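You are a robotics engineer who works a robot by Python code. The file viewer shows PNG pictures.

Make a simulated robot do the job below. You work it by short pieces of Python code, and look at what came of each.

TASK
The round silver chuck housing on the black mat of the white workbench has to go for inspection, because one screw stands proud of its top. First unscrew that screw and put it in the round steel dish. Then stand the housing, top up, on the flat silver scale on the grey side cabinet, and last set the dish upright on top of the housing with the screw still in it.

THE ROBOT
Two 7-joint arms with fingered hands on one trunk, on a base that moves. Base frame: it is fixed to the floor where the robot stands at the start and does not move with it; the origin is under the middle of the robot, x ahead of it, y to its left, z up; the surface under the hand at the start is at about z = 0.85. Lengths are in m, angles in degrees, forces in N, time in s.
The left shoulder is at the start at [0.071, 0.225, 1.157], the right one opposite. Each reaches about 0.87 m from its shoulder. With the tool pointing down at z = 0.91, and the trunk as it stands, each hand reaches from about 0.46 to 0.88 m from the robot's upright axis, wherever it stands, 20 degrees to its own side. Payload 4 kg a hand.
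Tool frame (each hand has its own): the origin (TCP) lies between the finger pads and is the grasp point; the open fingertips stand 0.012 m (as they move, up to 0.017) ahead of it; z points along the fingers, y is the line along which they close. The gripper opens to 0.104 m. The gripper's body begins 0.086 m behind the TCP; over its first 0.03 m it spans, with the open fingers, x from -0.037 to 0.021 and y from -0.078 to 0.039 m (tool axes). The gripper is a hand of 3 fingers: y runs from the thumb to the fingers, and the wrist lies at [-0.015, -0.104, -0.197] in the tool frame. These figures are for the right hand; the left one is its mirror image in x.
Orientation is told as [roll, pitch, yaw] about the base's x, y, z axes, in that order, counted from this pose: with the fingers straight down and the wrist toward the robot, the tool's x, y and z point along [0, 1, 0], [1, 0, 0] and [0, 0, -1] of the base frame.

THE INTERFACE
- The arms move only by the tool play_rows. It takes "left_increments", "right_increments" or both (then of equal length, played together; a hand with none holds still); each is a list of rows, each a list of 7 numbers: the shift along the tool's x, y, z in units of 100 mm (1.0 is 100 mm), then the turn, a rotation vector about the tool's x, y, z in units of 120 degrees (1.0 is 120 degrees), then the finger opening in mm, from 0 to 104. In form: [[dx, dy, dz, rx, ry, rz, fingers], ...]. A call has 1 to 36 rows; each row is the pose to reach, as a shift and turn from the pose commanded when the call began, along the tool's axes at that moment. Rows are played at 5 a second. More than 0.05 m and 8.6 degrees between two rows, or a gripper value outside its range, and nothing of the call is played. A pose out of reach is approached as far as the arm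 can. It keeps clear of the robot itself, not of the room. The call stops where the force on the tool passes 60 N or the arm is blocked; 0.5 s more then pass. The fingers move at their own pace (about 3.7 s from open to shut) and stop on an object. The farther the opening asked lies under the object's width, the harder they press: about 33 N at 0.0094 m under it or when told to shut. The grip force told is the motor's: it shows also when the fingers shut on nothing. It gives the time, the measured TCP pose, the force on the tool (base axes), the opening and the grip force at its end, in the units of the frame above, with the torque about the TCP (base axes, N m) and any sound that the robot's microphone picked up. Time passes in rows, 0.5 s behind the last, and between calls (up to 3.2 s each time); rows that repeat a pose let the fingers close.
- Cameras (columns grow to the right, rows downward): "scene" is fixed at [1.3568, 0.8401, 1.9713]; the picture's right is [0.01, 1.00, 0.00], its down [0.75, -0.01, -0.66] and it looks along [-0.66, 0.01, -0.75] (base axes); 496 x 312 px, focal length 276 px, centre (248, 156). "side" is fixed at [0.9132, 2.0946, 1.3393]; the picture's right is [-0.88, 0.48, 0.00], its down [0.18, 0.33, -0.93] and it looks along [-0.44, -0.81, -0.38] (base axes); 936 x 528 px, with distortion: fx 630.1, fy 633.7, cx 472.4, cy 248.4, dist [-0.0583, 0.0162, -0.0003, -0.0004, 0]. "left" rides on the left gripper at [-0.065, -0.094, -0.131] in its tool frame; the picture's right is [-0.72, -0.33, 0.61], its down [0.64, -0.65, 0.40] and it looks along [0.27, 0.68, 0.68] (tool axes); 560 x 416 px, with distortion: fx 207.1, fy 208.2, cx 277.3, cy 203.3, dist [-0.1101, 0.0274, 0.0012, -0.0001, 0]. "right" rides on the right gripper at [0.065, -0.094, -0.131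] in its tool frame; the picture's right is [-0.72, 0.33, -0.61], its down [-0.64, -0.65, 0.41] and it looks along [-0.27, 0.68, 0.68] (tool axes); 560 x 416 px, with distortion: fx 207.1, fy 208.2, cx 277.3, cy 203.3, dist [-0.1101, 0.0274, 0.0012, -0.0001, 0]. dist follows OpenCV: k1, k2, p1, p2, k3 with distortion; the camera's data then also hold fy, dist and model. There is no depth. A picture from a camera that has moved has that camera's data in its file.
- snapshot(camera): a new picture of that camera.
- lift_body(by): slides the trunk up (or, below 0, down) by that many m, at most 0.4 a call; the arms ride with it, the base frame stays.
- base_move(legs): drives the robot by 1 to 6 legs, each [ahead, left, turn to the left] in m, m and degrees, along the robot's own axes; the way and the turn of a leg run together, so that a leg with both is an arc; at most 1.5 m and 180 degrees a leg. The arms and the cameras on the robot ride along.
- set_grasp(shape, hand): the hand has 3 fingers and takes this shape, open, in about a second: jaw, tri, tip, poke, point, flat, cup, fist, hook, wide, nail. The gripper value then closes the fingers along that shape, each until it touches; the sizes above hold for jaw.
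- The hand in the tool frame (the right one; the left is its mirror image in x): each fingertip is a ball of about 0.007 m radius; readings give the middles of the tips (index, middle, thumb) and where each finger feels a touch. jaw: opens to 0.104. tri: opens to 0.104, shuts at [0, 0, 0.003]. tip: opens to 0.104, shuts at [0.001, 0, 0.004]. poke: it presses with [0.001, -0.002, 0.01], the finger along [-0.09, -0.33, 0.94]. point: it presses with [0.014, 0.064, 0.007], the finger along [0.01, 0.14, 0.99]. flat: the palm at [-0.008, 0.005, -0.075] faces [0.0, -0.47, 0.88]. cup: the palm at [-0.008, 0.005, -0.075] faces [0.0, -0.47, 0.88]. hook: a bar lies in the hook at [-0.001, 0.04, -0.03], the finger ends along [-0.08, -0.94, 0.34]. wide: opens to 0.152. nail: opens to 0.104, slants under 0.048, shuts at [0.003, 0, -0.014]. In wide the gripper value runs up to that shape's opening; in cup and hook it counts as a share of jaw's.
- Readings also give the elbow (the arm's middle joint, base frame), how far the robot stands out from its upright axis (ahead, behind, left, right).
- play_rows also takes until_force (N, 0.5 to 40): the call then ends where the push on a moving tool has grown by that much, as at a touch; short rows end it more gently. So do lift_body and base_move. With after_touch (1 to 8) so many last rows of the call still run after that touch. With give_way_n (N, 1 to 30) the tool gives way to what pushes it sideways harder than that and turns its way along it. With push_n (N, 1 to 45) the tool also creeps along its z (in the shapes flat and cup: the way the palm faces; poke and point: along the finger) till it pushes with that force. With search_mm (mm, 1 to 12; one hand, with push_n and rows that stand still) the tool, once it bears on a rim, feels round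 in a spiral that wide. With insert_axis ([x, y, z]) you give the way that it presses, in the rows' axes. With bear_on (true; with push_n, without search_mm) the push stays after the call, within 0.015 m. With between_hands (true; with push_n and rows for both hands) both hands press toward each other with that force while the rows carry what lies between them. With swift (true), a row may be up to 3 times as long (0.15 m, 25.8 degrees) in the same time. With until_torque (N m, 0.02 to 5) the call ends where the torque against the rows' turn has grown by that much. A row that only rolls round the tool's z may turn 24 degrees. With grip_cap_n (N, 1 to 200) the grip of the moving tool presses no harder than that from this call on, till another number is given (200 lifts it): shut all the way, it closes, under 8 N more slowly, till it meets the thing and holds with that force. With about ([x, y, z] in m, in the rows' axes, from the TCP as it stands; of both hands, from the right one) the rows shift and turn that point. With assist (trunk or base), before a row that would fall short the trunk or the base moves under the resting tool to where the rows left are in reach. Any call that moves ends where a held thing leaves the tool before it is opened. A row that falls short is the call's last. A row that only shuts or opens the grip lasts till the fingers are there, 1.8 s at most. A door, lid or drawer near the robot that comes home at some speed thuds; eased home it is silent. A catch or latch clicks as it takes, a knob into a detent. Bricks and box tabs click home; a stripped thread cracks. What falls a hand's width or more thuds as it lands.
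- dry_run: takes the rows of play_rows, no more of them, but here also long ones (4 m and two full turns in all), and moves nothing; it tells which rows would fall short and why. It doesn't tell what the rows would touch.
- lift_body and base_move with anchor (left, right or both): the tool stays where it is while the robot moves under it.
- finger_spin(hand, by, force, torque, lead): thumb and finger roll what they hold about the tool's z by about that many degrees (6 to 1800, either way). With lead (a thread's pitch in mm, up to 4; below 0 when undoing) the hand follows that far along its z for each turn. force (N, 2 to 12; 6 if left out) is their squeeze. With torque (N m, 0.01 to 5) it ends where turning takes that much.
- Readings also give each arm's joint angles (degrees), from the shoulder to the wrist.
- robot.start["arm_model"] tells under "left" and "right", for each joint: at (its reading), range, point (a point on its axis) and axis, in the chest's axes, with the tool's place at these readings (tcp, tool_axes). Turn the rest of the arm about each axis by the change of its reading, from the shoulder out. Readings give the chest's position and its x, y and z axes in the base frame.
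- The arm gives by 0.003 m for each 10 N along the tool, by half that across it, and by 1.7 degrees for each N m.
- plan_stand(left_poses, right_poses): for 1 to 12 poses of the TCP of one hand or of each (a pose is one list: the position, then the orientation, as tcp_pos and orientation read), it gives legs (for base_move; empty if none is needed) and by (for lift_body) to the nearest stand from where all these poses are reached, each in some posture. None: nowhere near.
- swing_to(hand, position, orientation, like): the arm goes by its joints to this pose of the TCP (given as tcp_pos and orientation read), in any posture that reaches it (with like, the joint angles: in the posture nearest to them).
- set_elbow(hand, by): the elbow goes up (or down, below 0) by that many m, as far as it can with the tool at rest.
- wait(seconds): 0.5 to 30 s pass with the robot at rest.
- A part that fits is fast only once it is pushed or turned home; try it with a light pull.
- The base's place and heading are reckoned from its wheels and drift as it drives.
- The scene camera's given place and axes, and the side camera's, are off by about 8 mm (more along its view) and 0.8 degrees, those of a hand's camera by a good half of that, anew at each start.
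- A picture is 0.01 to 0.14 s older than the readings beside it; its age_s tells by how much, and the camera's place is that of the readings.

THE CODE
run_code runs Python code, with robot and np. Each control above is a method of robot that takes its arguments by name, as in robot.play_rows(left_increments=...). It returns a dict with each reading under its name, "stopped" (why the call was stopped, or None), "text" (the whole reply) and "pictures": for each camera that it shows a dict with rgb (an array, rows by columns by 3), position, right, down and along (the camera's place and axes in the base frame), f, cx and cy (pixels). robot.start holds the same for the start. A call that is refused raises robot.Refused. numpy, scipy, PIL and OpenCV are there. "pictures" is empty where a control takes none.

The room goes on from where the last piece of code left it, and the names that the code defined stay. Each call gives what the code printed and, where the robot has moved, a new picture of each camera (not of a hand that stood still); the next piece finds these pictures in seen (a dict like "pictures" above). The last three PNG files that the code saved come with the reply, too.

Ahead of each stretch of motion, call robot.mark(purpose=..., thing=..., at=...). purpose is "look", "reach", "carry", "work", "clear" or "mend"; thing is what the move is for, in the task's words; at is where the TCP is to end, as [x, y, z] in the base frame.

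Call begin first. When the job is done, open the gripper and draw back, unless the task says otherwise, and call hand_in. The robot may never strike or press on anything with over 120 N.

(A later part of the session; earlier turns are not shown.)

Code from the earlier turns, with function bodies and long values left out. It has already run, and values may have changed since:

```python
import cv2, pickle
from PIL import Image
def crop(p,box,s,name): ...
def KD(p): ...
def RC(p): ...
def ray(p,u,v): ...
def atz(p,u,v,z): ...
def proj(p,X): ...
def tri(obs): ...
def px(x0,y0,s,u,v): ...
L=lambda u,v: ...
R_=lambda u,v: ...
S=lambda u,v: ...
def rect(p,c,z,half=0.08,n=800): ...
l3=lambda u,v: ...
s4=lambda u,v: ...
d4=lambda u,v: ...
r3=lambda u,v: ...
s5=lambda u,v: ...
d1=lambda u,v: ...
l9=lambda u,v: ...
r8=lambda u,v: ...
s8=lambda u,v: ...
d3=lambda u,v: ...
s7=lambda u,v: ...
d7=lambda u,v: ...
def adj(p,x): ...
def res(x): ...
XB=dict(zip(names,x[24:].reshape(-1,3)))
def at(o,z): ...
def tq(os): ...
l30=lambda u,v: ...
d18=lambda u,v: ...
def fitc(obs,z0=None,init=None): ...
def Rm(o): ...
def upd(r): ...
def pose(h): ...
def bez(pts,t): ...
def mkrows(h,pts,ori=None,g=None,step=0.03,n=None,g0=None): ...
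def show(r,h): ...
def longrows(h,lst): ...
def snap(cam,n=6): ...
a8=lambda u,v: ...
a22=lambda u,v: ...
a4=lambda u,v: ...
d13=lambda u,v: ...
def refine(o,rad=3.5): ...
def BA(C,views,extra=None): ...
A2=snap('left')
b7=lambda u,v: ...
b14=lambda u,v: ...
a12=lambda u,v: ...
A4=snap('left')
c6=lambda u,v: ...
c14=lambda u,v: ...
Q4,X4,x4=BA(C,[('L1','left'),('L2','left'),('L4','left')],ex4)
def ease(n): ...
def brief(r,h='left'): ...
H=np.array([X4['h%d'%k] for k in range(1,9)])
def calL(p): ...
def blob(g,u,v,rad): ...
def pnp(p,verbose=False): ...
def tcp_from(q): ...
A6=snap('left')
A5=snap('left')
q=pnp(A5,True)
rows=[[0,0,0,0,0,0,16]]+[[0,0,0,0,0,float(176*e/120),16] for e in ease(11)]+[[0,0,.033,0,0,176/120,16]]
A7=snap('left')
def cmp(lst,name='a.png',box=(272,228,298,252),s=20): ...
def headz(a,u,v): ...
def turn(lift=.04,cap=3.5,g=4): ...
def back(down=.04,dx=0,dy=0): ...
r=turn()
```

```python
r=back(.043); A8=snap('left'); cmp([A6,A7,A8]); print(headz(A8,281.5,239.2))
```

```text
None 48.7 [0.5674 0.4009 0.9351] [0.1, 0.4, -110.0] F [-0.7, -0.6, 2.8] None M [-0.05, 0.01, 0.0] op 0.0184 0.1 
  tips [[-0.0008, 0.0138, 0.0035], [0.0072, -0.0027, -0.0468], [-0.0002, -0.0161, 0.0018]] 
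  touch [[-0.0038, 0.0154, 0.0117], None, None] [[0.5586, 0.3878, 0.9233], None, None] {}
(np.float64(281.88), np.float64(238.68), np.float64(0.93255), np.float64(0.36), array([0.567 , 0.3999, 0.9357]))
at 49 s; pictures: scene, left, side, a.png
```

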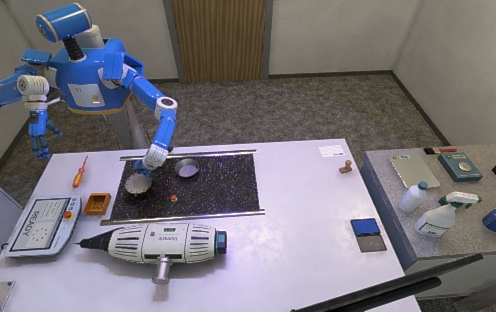

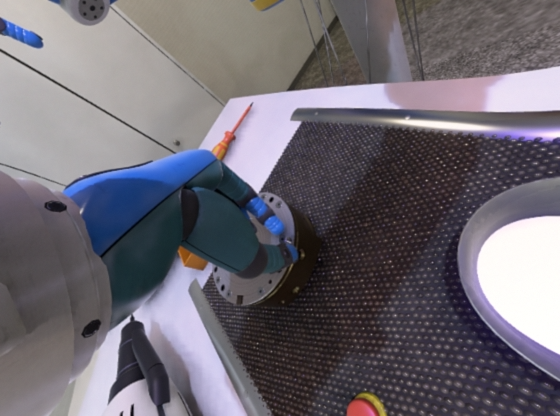

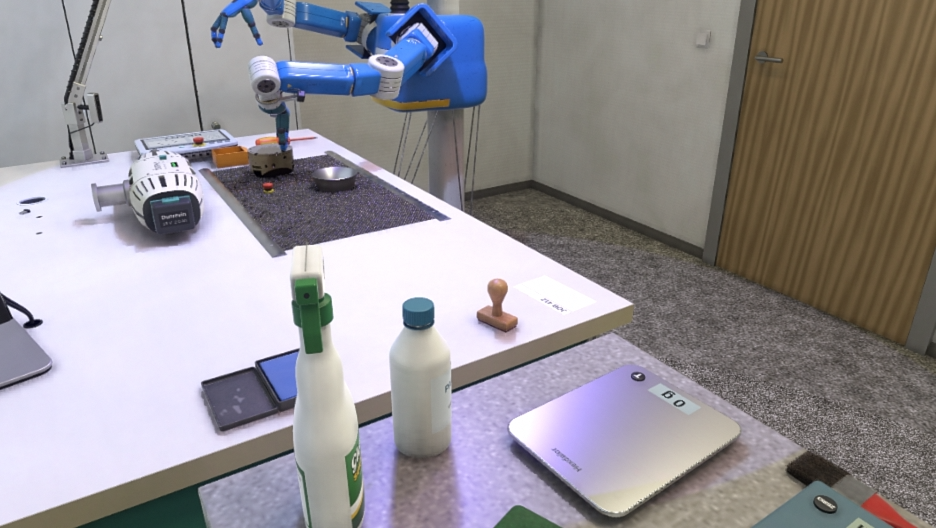

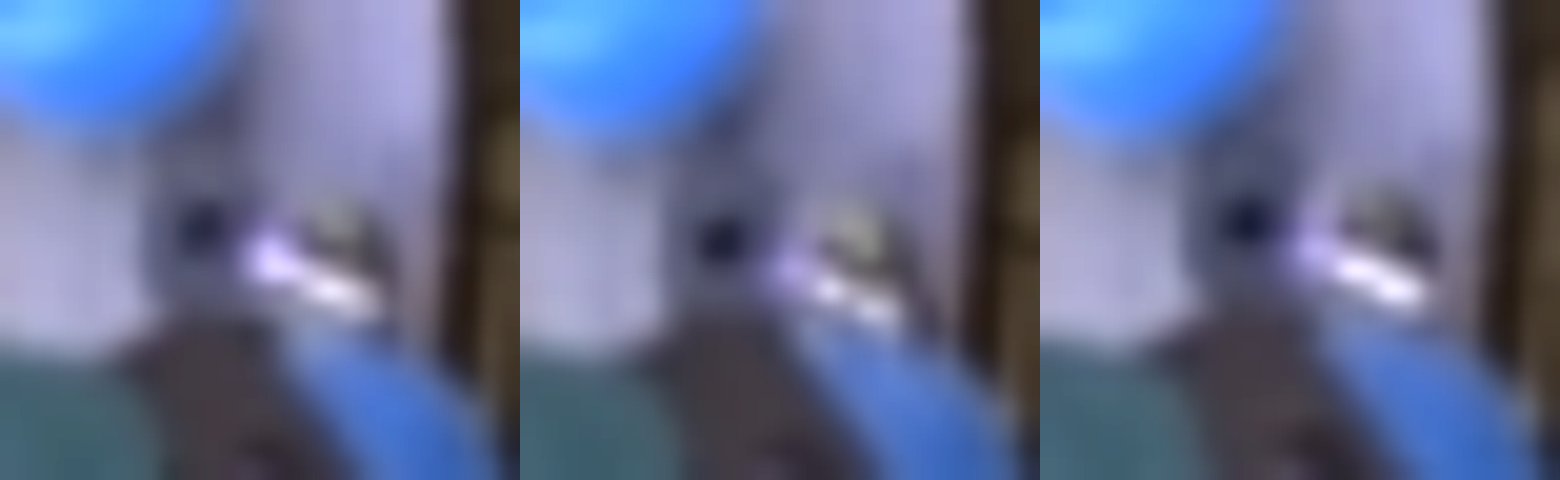

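```python
robot.mark(purpose='mend',thing='screw that stands proud of the chuck housing',at=[0.567,0.400,0.918])
r=upd(robot.play_rows(left_increments=[[0,0,-.04,0,0,0,20],[0,0,-.08,0,0,0,26]])); brief(r)
r=upd(robot.set_grasp(shape='nail',hand='left')); brief(r)
r=upd(robot.play_rows(left_increments=[[0,0,0,0,0,0,45],[0,0,0,0,0,0,18]],grip_cap_n=10)); brief(r)
A9=snap('left'); D9=snap('side')
crop(A9,(235,195,315,285),11,'a.png'); crop(D9,(245,110,305,180),13,'c.png'); print(tcp_from(pnp(A9,True)))
```

```text
None 49.6 [0.5655 0.4017 0.9422] [0.0, 0.4, -109.9] F [0.0, 0.4, -0.1] None M [0.0, 0.02, -0.01] op 0.0253 0.0 
  tips [[0.0009, 0.0206, 0.0041], [0.0072, -0.0027, -0.0468], [0.0004, -0.0214, 0.0032]] 
  touch None  {}
None 50.5 [0.5664 0.4012 0.942 ] [0.0, 0.4, -109.9] F [-0.1, 0.2, -0.2] None M [0.02, -0.02, 0.01] op 0.1002 0.0 
  tips [[-0.0003, 0.0576, 0.003], [0.0072, -0.0027, -0.0468], [-0.0007, -0.0588, 0.0008]] 
  touch None  {}
None 54.0 [0.5664 0.4011 0.9421] [0.0, 0.4, -109.9] F [0.5, -0.4, -0.4] [-0.04, -0.06, -0.05] M [0.03, -0.01, -0.01] op 0.0174 0.0 
  tips [[-0.0035, 0.014, -0.0143], [0.0085, -0.0042, -0.0486], [-0.0019, -0.0158, -0.0161]] 
  touch None  {}
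2 [ 0.0034 -0.0109 -0.0087] [0.0174 0.4326 0.2176] 0.12000516874576307
[0.5667 0.3909 0.9325]
at 54 s; pictures: scene, left, side, a.png, c.png
```

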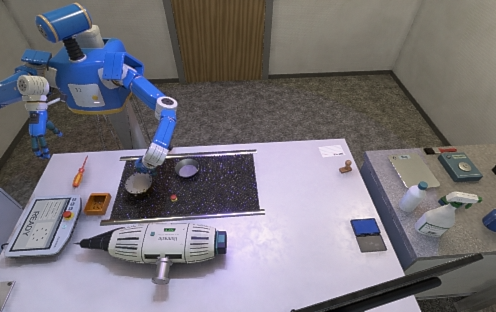

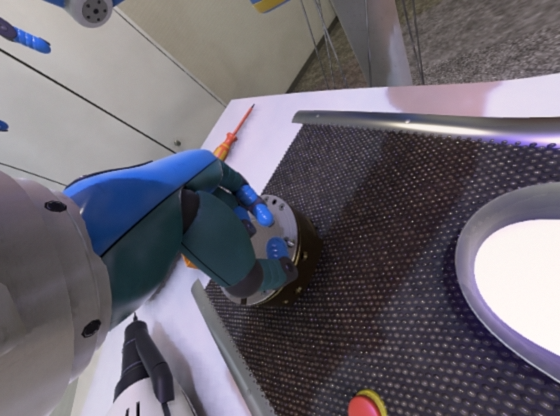

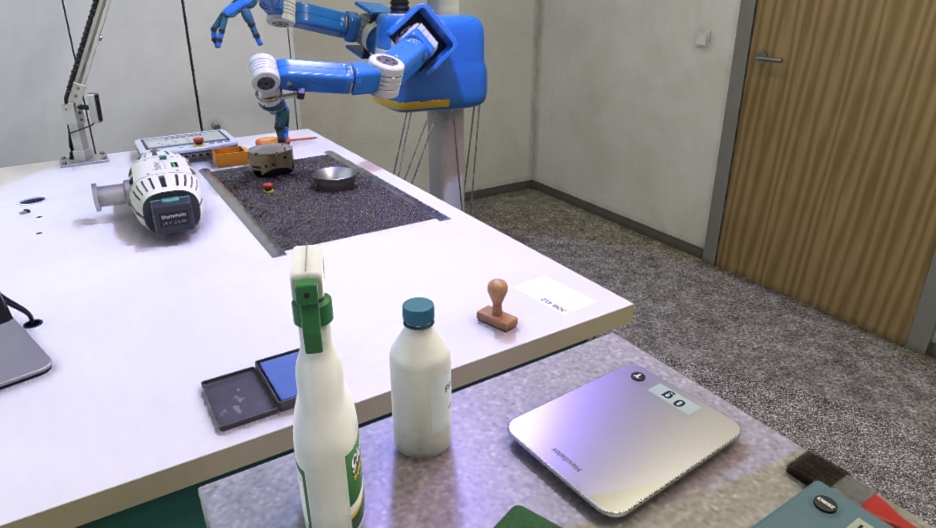

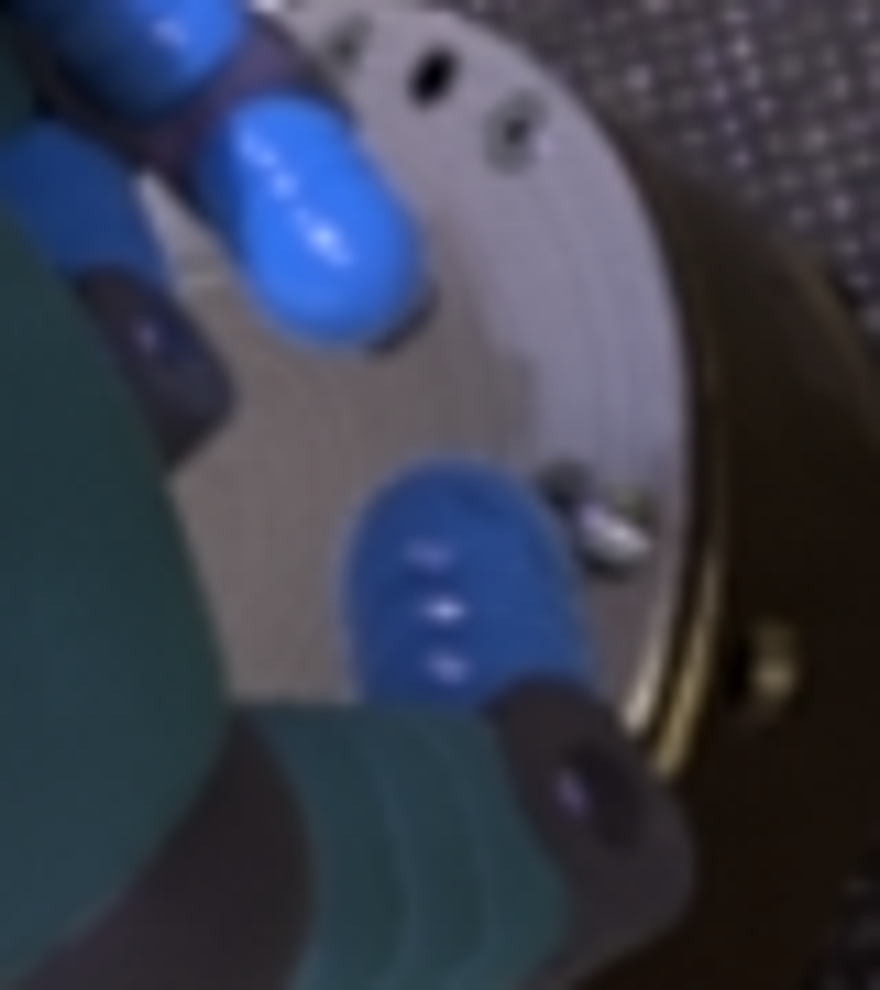

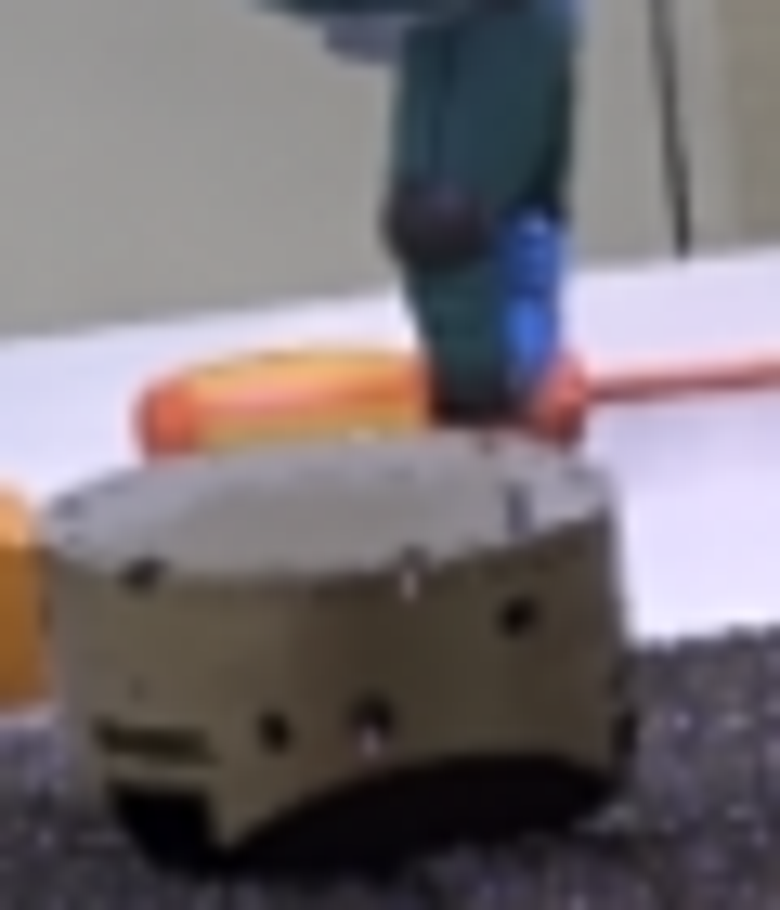

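```python
rows=[[.027,.005,.12,0,0,0,18],[.027,.005,.21,0,0,0,18]]+[[.027,.005,z,0,0,0,18] for z in(.235,.25,.265,.28,.295)]
r=upd(robot.play_rows(left_increments=rows,until_force=3)); brief(r)
A9=snap('left'); D9=snap('side')
crop(A9,(235,195,315,285),11,'a.png'); crop(D9,(245,110,305,180),13,'c.png')
```

```text
stopped in row 7 (left hand): the force on the tool changed by as much as was asked; the commanded pose now lies on the row's line, as far along as the tool got 56.4 [0.5681 0.3982 0.9163] [-0.1, 0.4, -109.8] F [0.6, 0.8, 1.4] None M [-0.02, 0.03, -0.01] op 0.0175 0.0 
  tips [[-0.0027, 0.016, -0.0139], [0.0081, -0.0041, -0.0467], [-0.0022, -0.0173, -0.0154]] 
  touch [[-0.0065, 0.0137, -0.0077], None, None] [[0.5573, 0.3875, 0.9239], None, None] {}
at 56 s; pictures: scene, left, side, a.png, c.png
```

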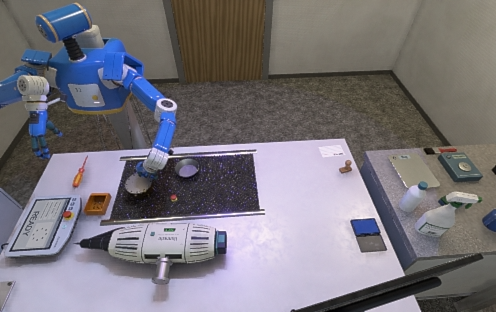

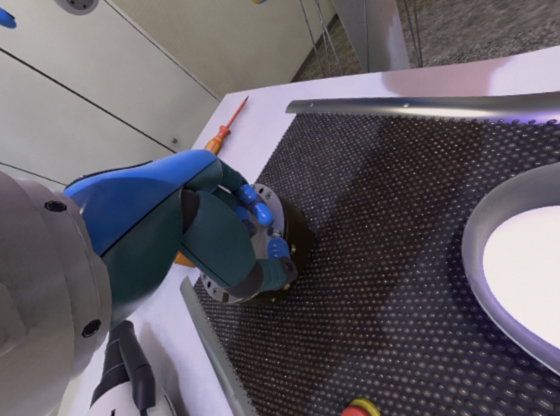

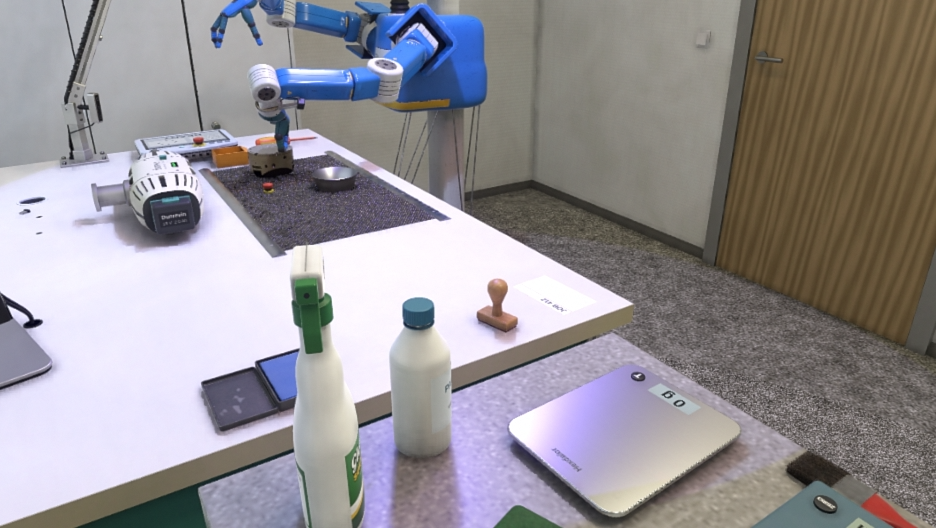

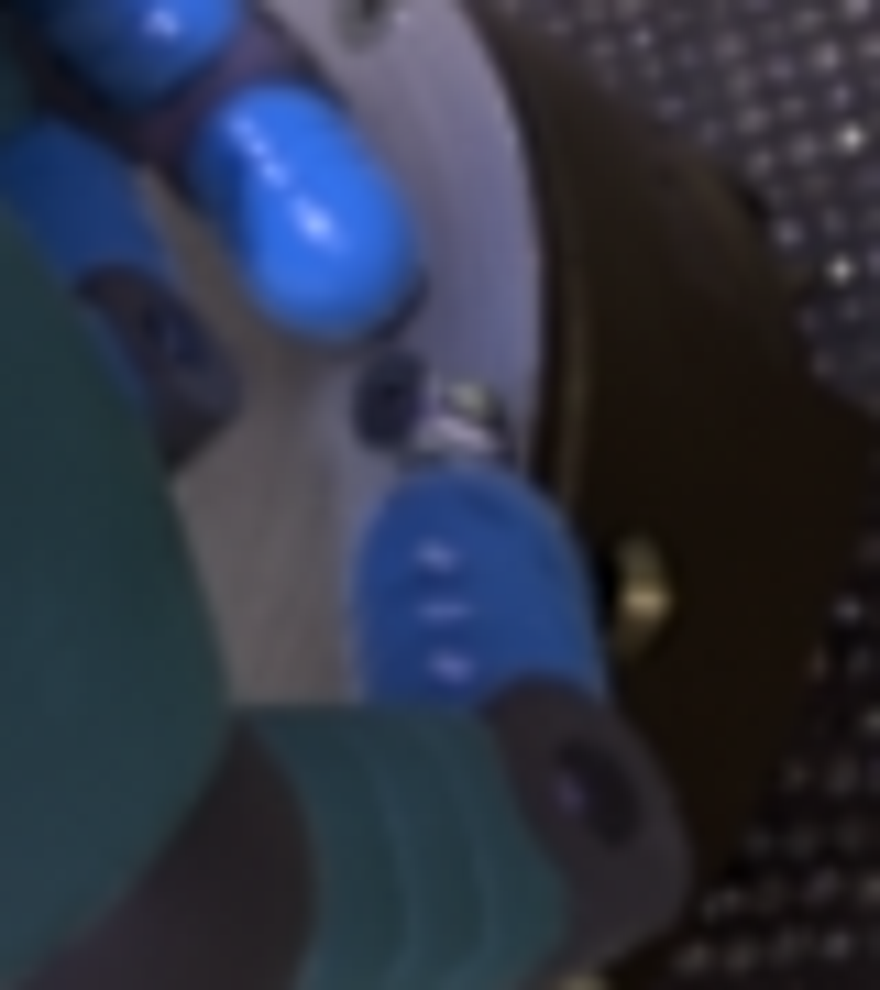

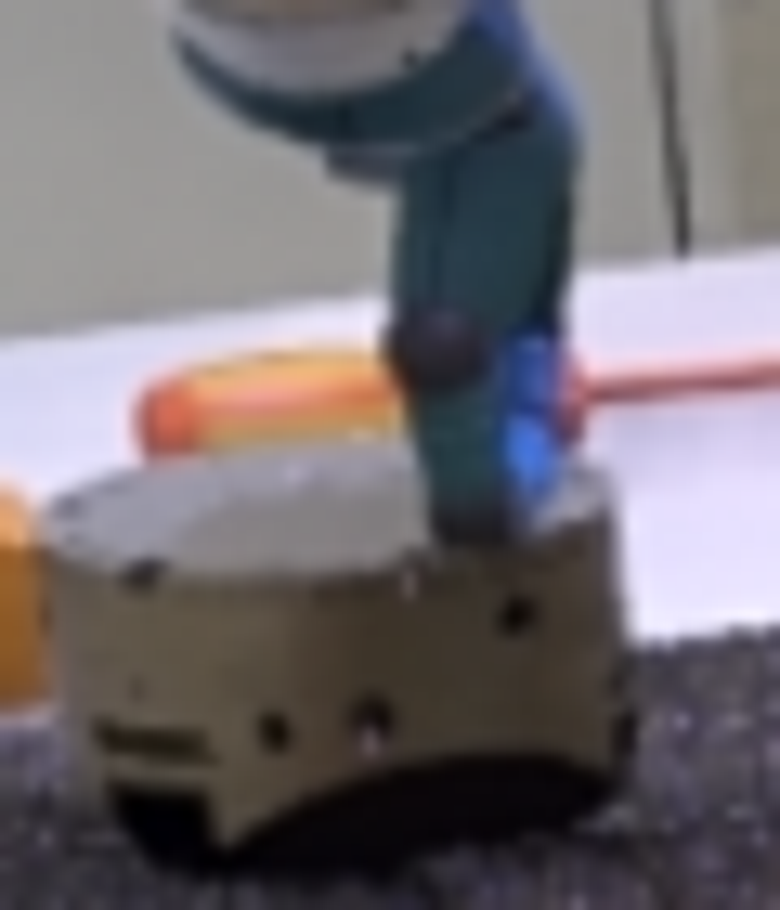

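```python
r=upd(robot.play_rows(left_increments=[[0,-.009,0,0,0,0,0]]*4,grip_cap_n=7.9)); brief(r)
A10=snap('left')
crop(A10,(235,195,315,285),11,'a.png')
```

```text
stopped in row 1 (left hand): the held thing left the tool; the commanded pose is now the measured one 57.7 [0.5706 0.3999 0.9158] [0.1, 0.4, -109.9] F [-1.2, -1.5, 1.4] None M [0.03, 0.01, 0.0] op 0.0057 8.1 
  tips [[-0.0037, 0.0084, -0.0145], [0.0098, -0.0041, -0.0505], [-0.0032, -0.01, -0.0169]] 
  touch [[-0.0039, 0.005, -0.014], None, [-0.0027, -0.0047, -0.0165]] [[0.5652, 0.3964, 0.9298], None, [0.5696, 0.4051, 0.9323]] {}
at 58 s; pictures: scene, left, side, a.png
```

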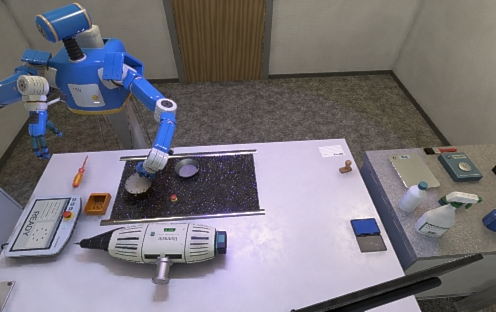

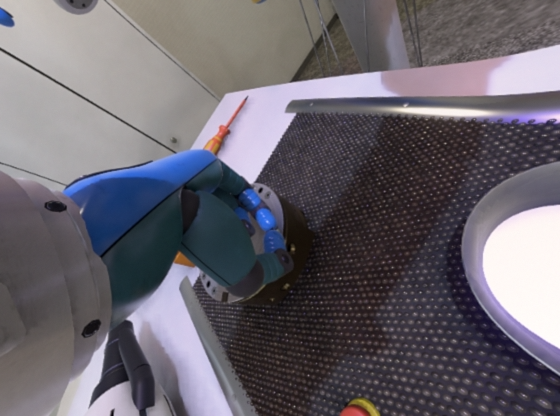

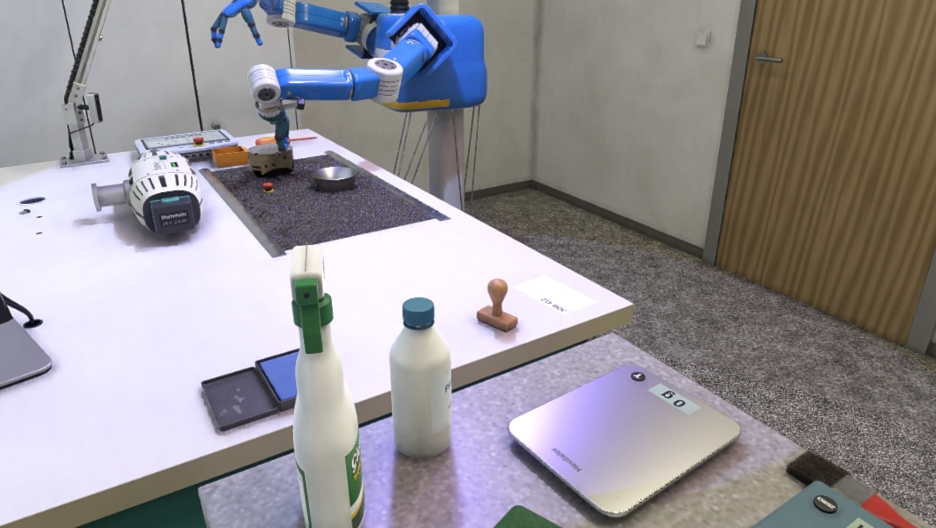

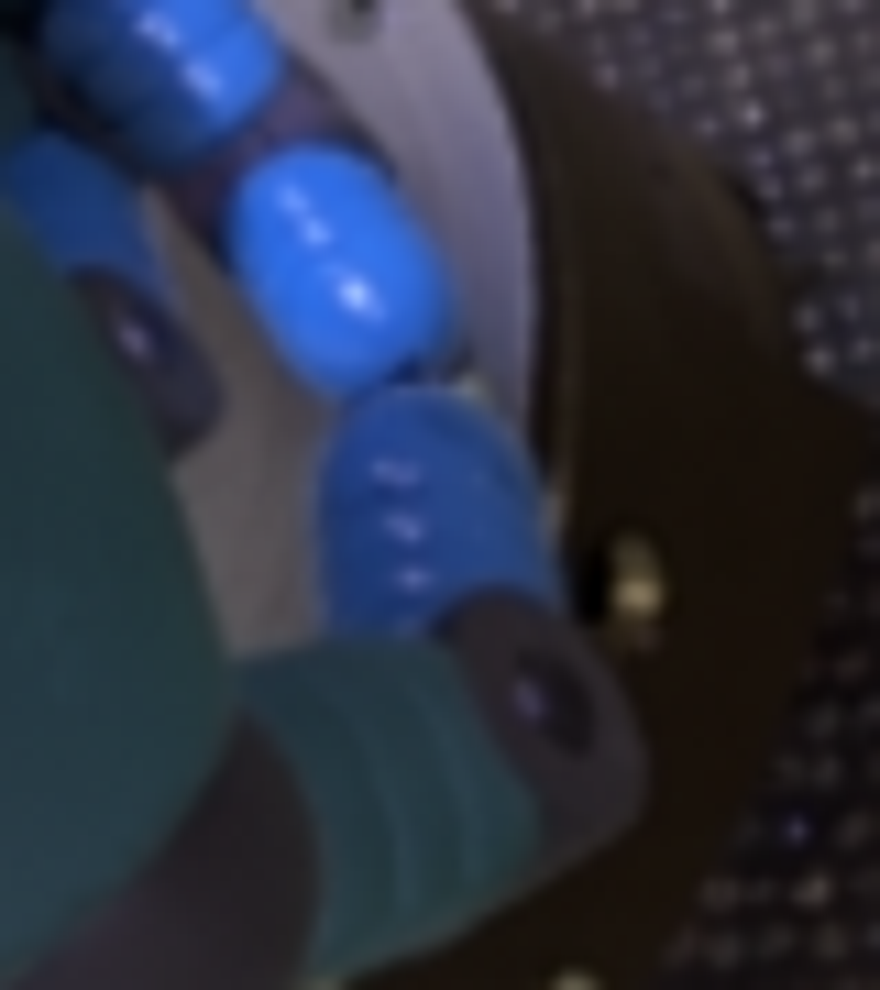

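```python
robot.mark(purpose='work',thing='screw that stands proud of the chuck housing',at=[0.567,0.400,0.917])
AB=[-0.003,-0.0004,-0.015]
rows=[[0,0,float(.008*min(1,e*6)),0,0,float(-176*e/120),0] for e in ease(14)]
r=upd(robot.play_rows(left_increments=rows,about=AB)); brief(r)
A10=snap('left'); print(tcp_from(pnp(A10,True)))
crop(A10,(235,195,315,285),11,'a.png')
```

```text
None 61.0 [0.565  0.4014 0.9155] [-0.3, -0.5, 65.9] F [5.9, -1.7, -0.8] None M [0.03, 0.07, 0.04] op 0.0001 8.1 
  tips [[-0.0054, 0.0034, -0.0146], [0.0092, -0.0033, -0.0585], [-0.0028, -0.0086, -0.0161]] 
  touch [[-0.0024, -0.0006, -0.0135], None, [-0.0016, -0.0031, -0.0113]] [[0.5668, 0.3998, 0.929], None, [0.5651, 0.3979, 0.9268]] {}
2 [ 0.0006 -0.0015 -0.0009] [-0.0132 -0.0055 -0.1763] 1.039715313119757
[0.5658 0.3996 0.9149]
at 61 s; pictures: scene, left, side, a.png
```

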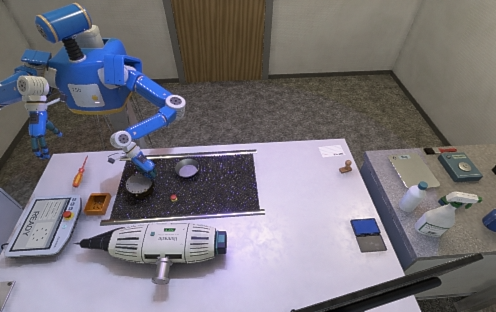

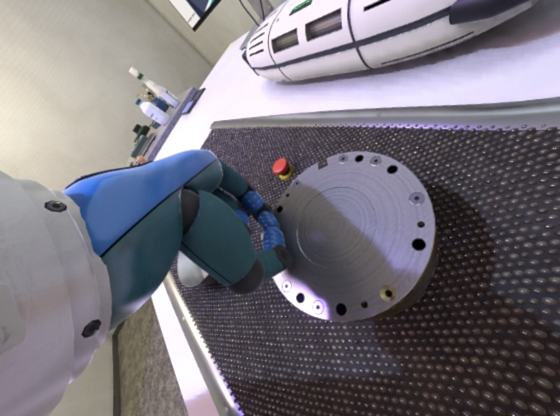

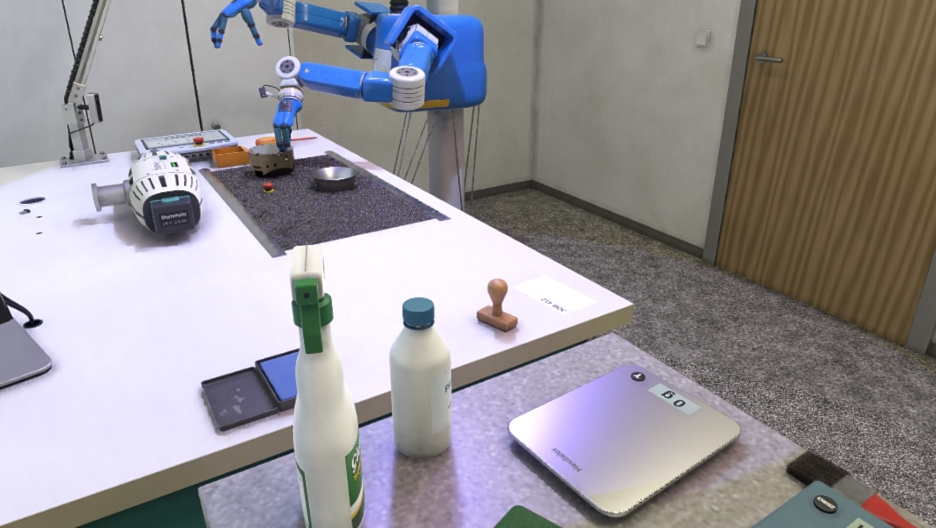

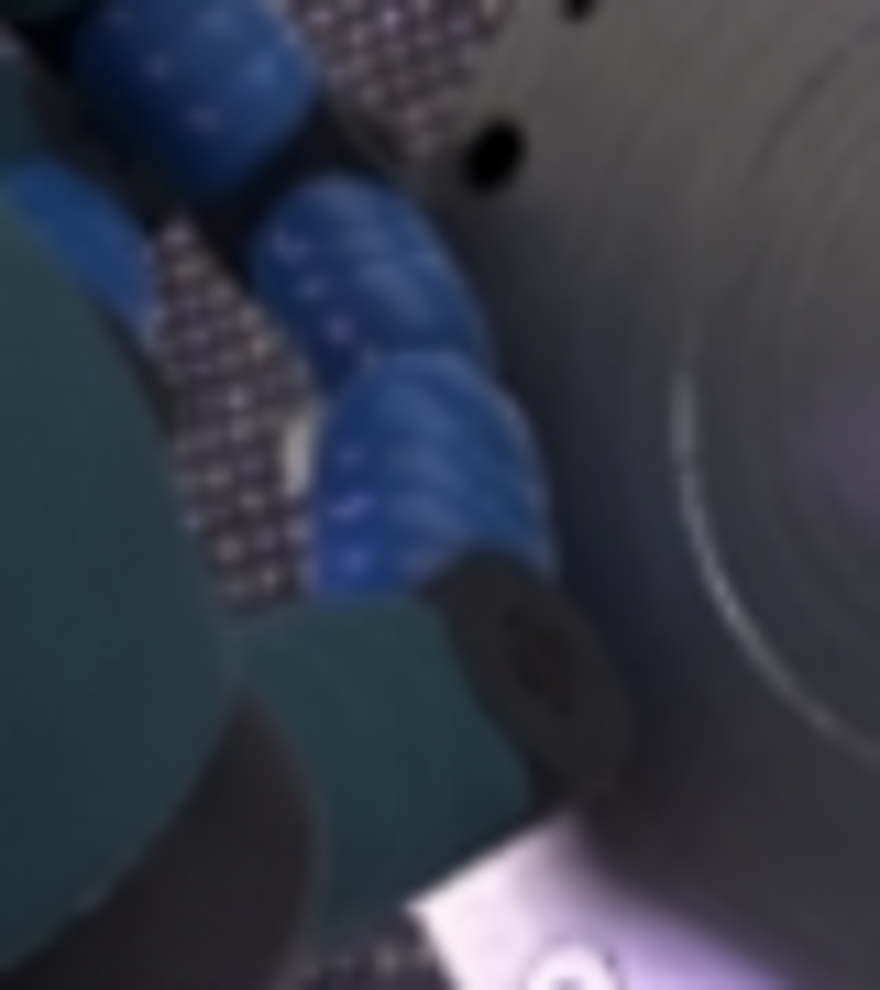

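```python
q=calL(A10); print(A10['position'])
s=6;box=(250,140,450,330)
im=np.array(Image.fromarray(A10['rgb']).crop(box).resize((200*s,190*s),Image.BICUBIC))
def dots(im,q,X,box,s,col=(0,255,0),r=3):
    for uv in proj(q,X): cv2.circle(im,tuple(int(v) for v in (uv+.5-box[:2])*s),r,col,1)
dots(im,q,H,box,s); dots(im,q,[XB['btn']+[-.006,0,0]],box,s)
th=np.linspace(0,6.28,24); dots(im,q,np.c_[.5667+.004*np.cos(th),.3999+.004*np.sin(th),th*0+.9327],box,s,(255,0,0),1)
Image.fromarray(im).save('a.png')
D10=snap('side'); crop(D10,(245,110,305,180),13,'c.png')
Rr=snap('right'); Image.fromarray(np.hstack([rect(Q4['right'],(.6,.36),.924,n=640),rect(dict(Q4['right'],rgb=Rr['rgb']),(.6,.36),.924,n=640)])).save('b.png')
```

```text
[0.5837 0.2885 1.047 ]
at 61 s; pictures: a.png, c.png, b.png
```

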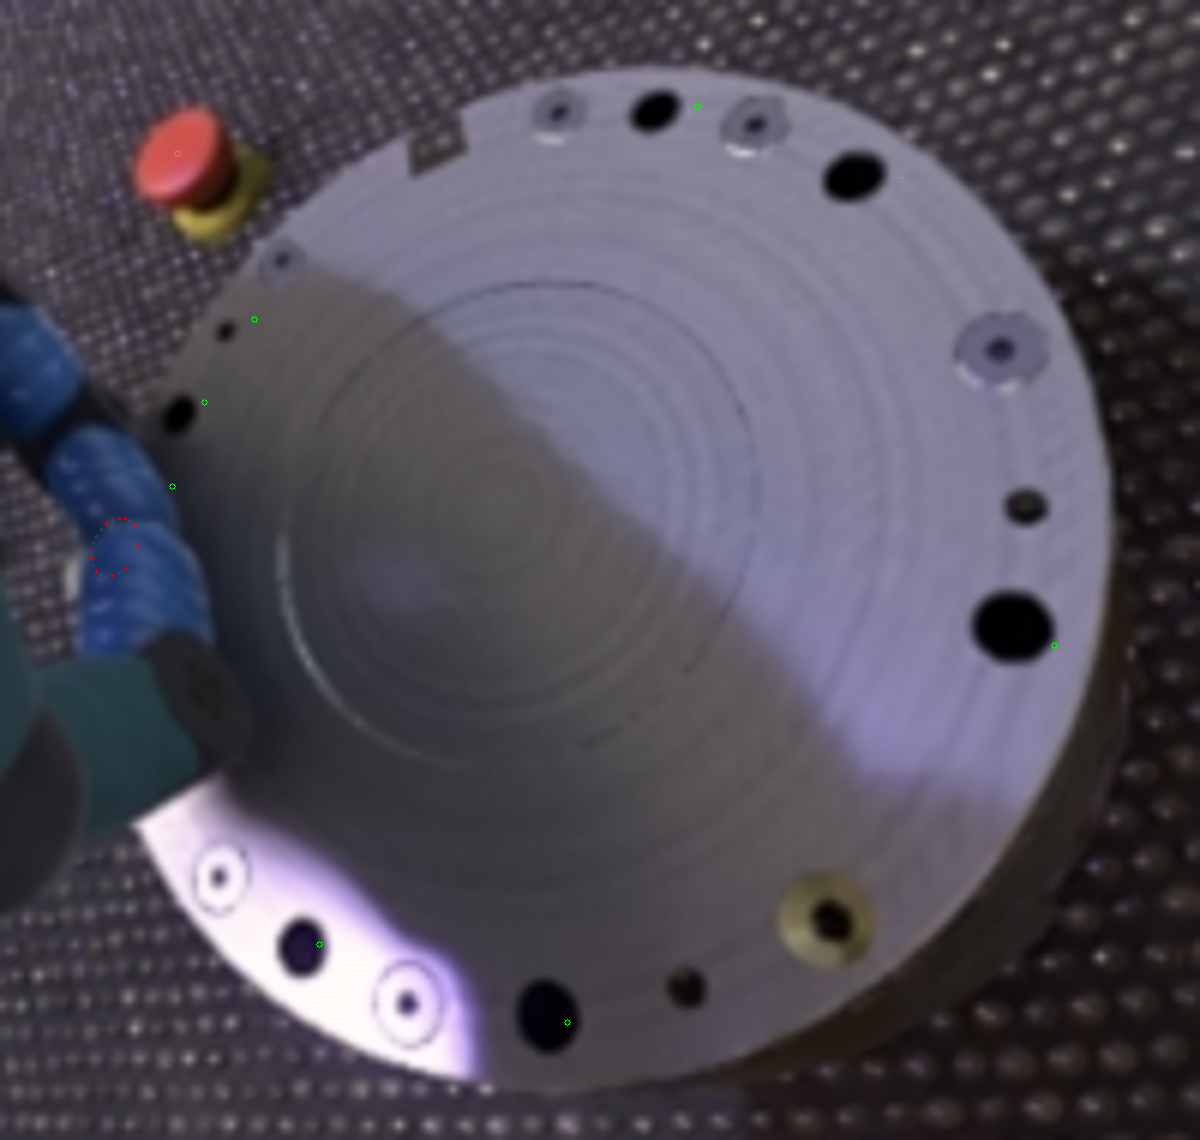

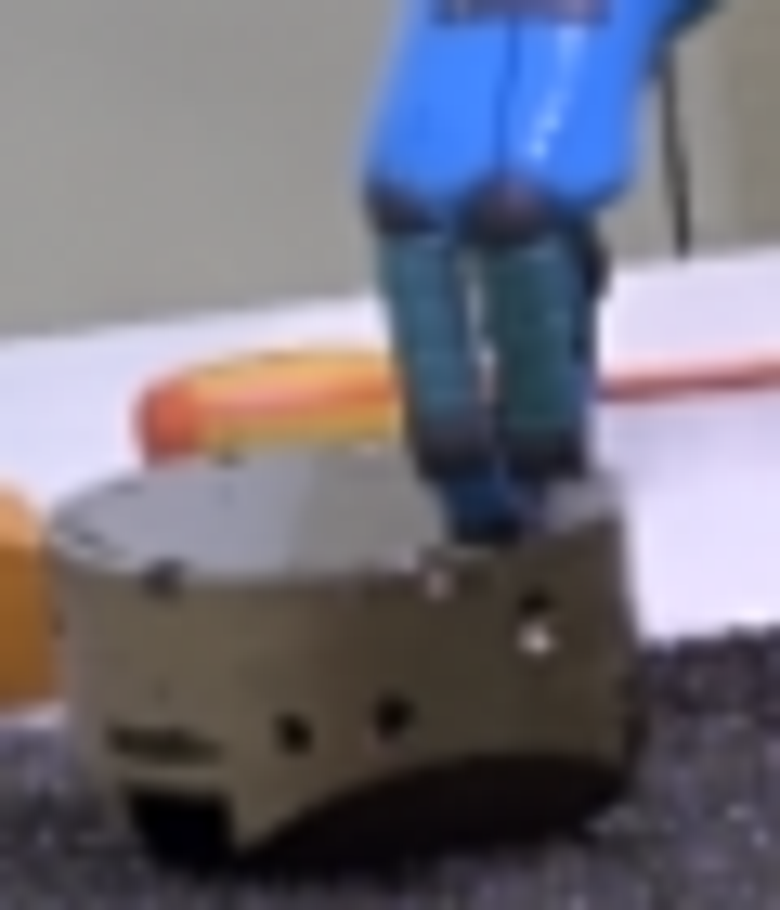

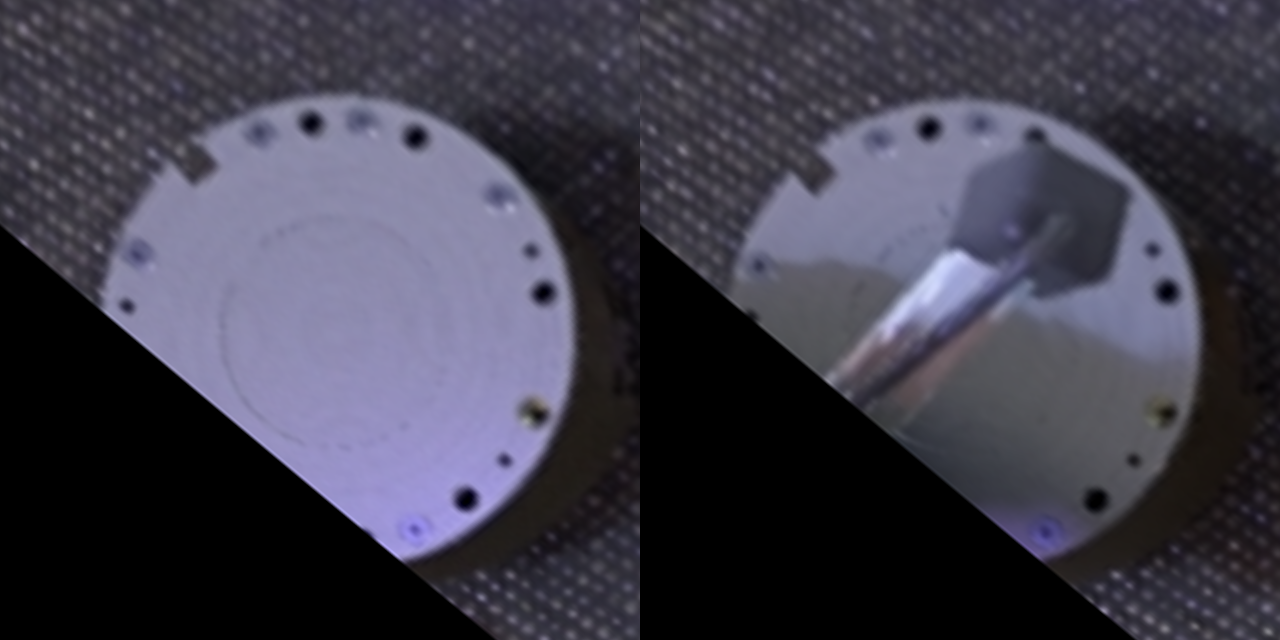

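```python
robot.mark(purpose='mend',thing='screw that stands proud of the chuck housing',at=[0.564,0.403,0.917])
r=upd(robot.play_rows(left_increments=[[0,0,0,0,0,0,22]])); brief(r)
A11=snap('left'); 
crop(A11,(235,195,315,285),11,'a.png'); crop(A11,(250,140,450,330),6,'b.png')
```

```text
None 63.2 [0.5647 0.4005 0.9154] [-0.3, -0.2, 66.0] F [0.0, -0.2, 0.8] [0.88, -0.32, 0.34] M [-0.01, -0.01, 0.02] op 0.0232 7.5 
  tips [[-0.0029, 0.0179, -0.015], [0.0085, -0.003, -0.0486], [-0.0016, -0.0167, -0.0154]] 
  touch None  {}
at 63 s; pictures: scene, left, side, a.png, b.png
```

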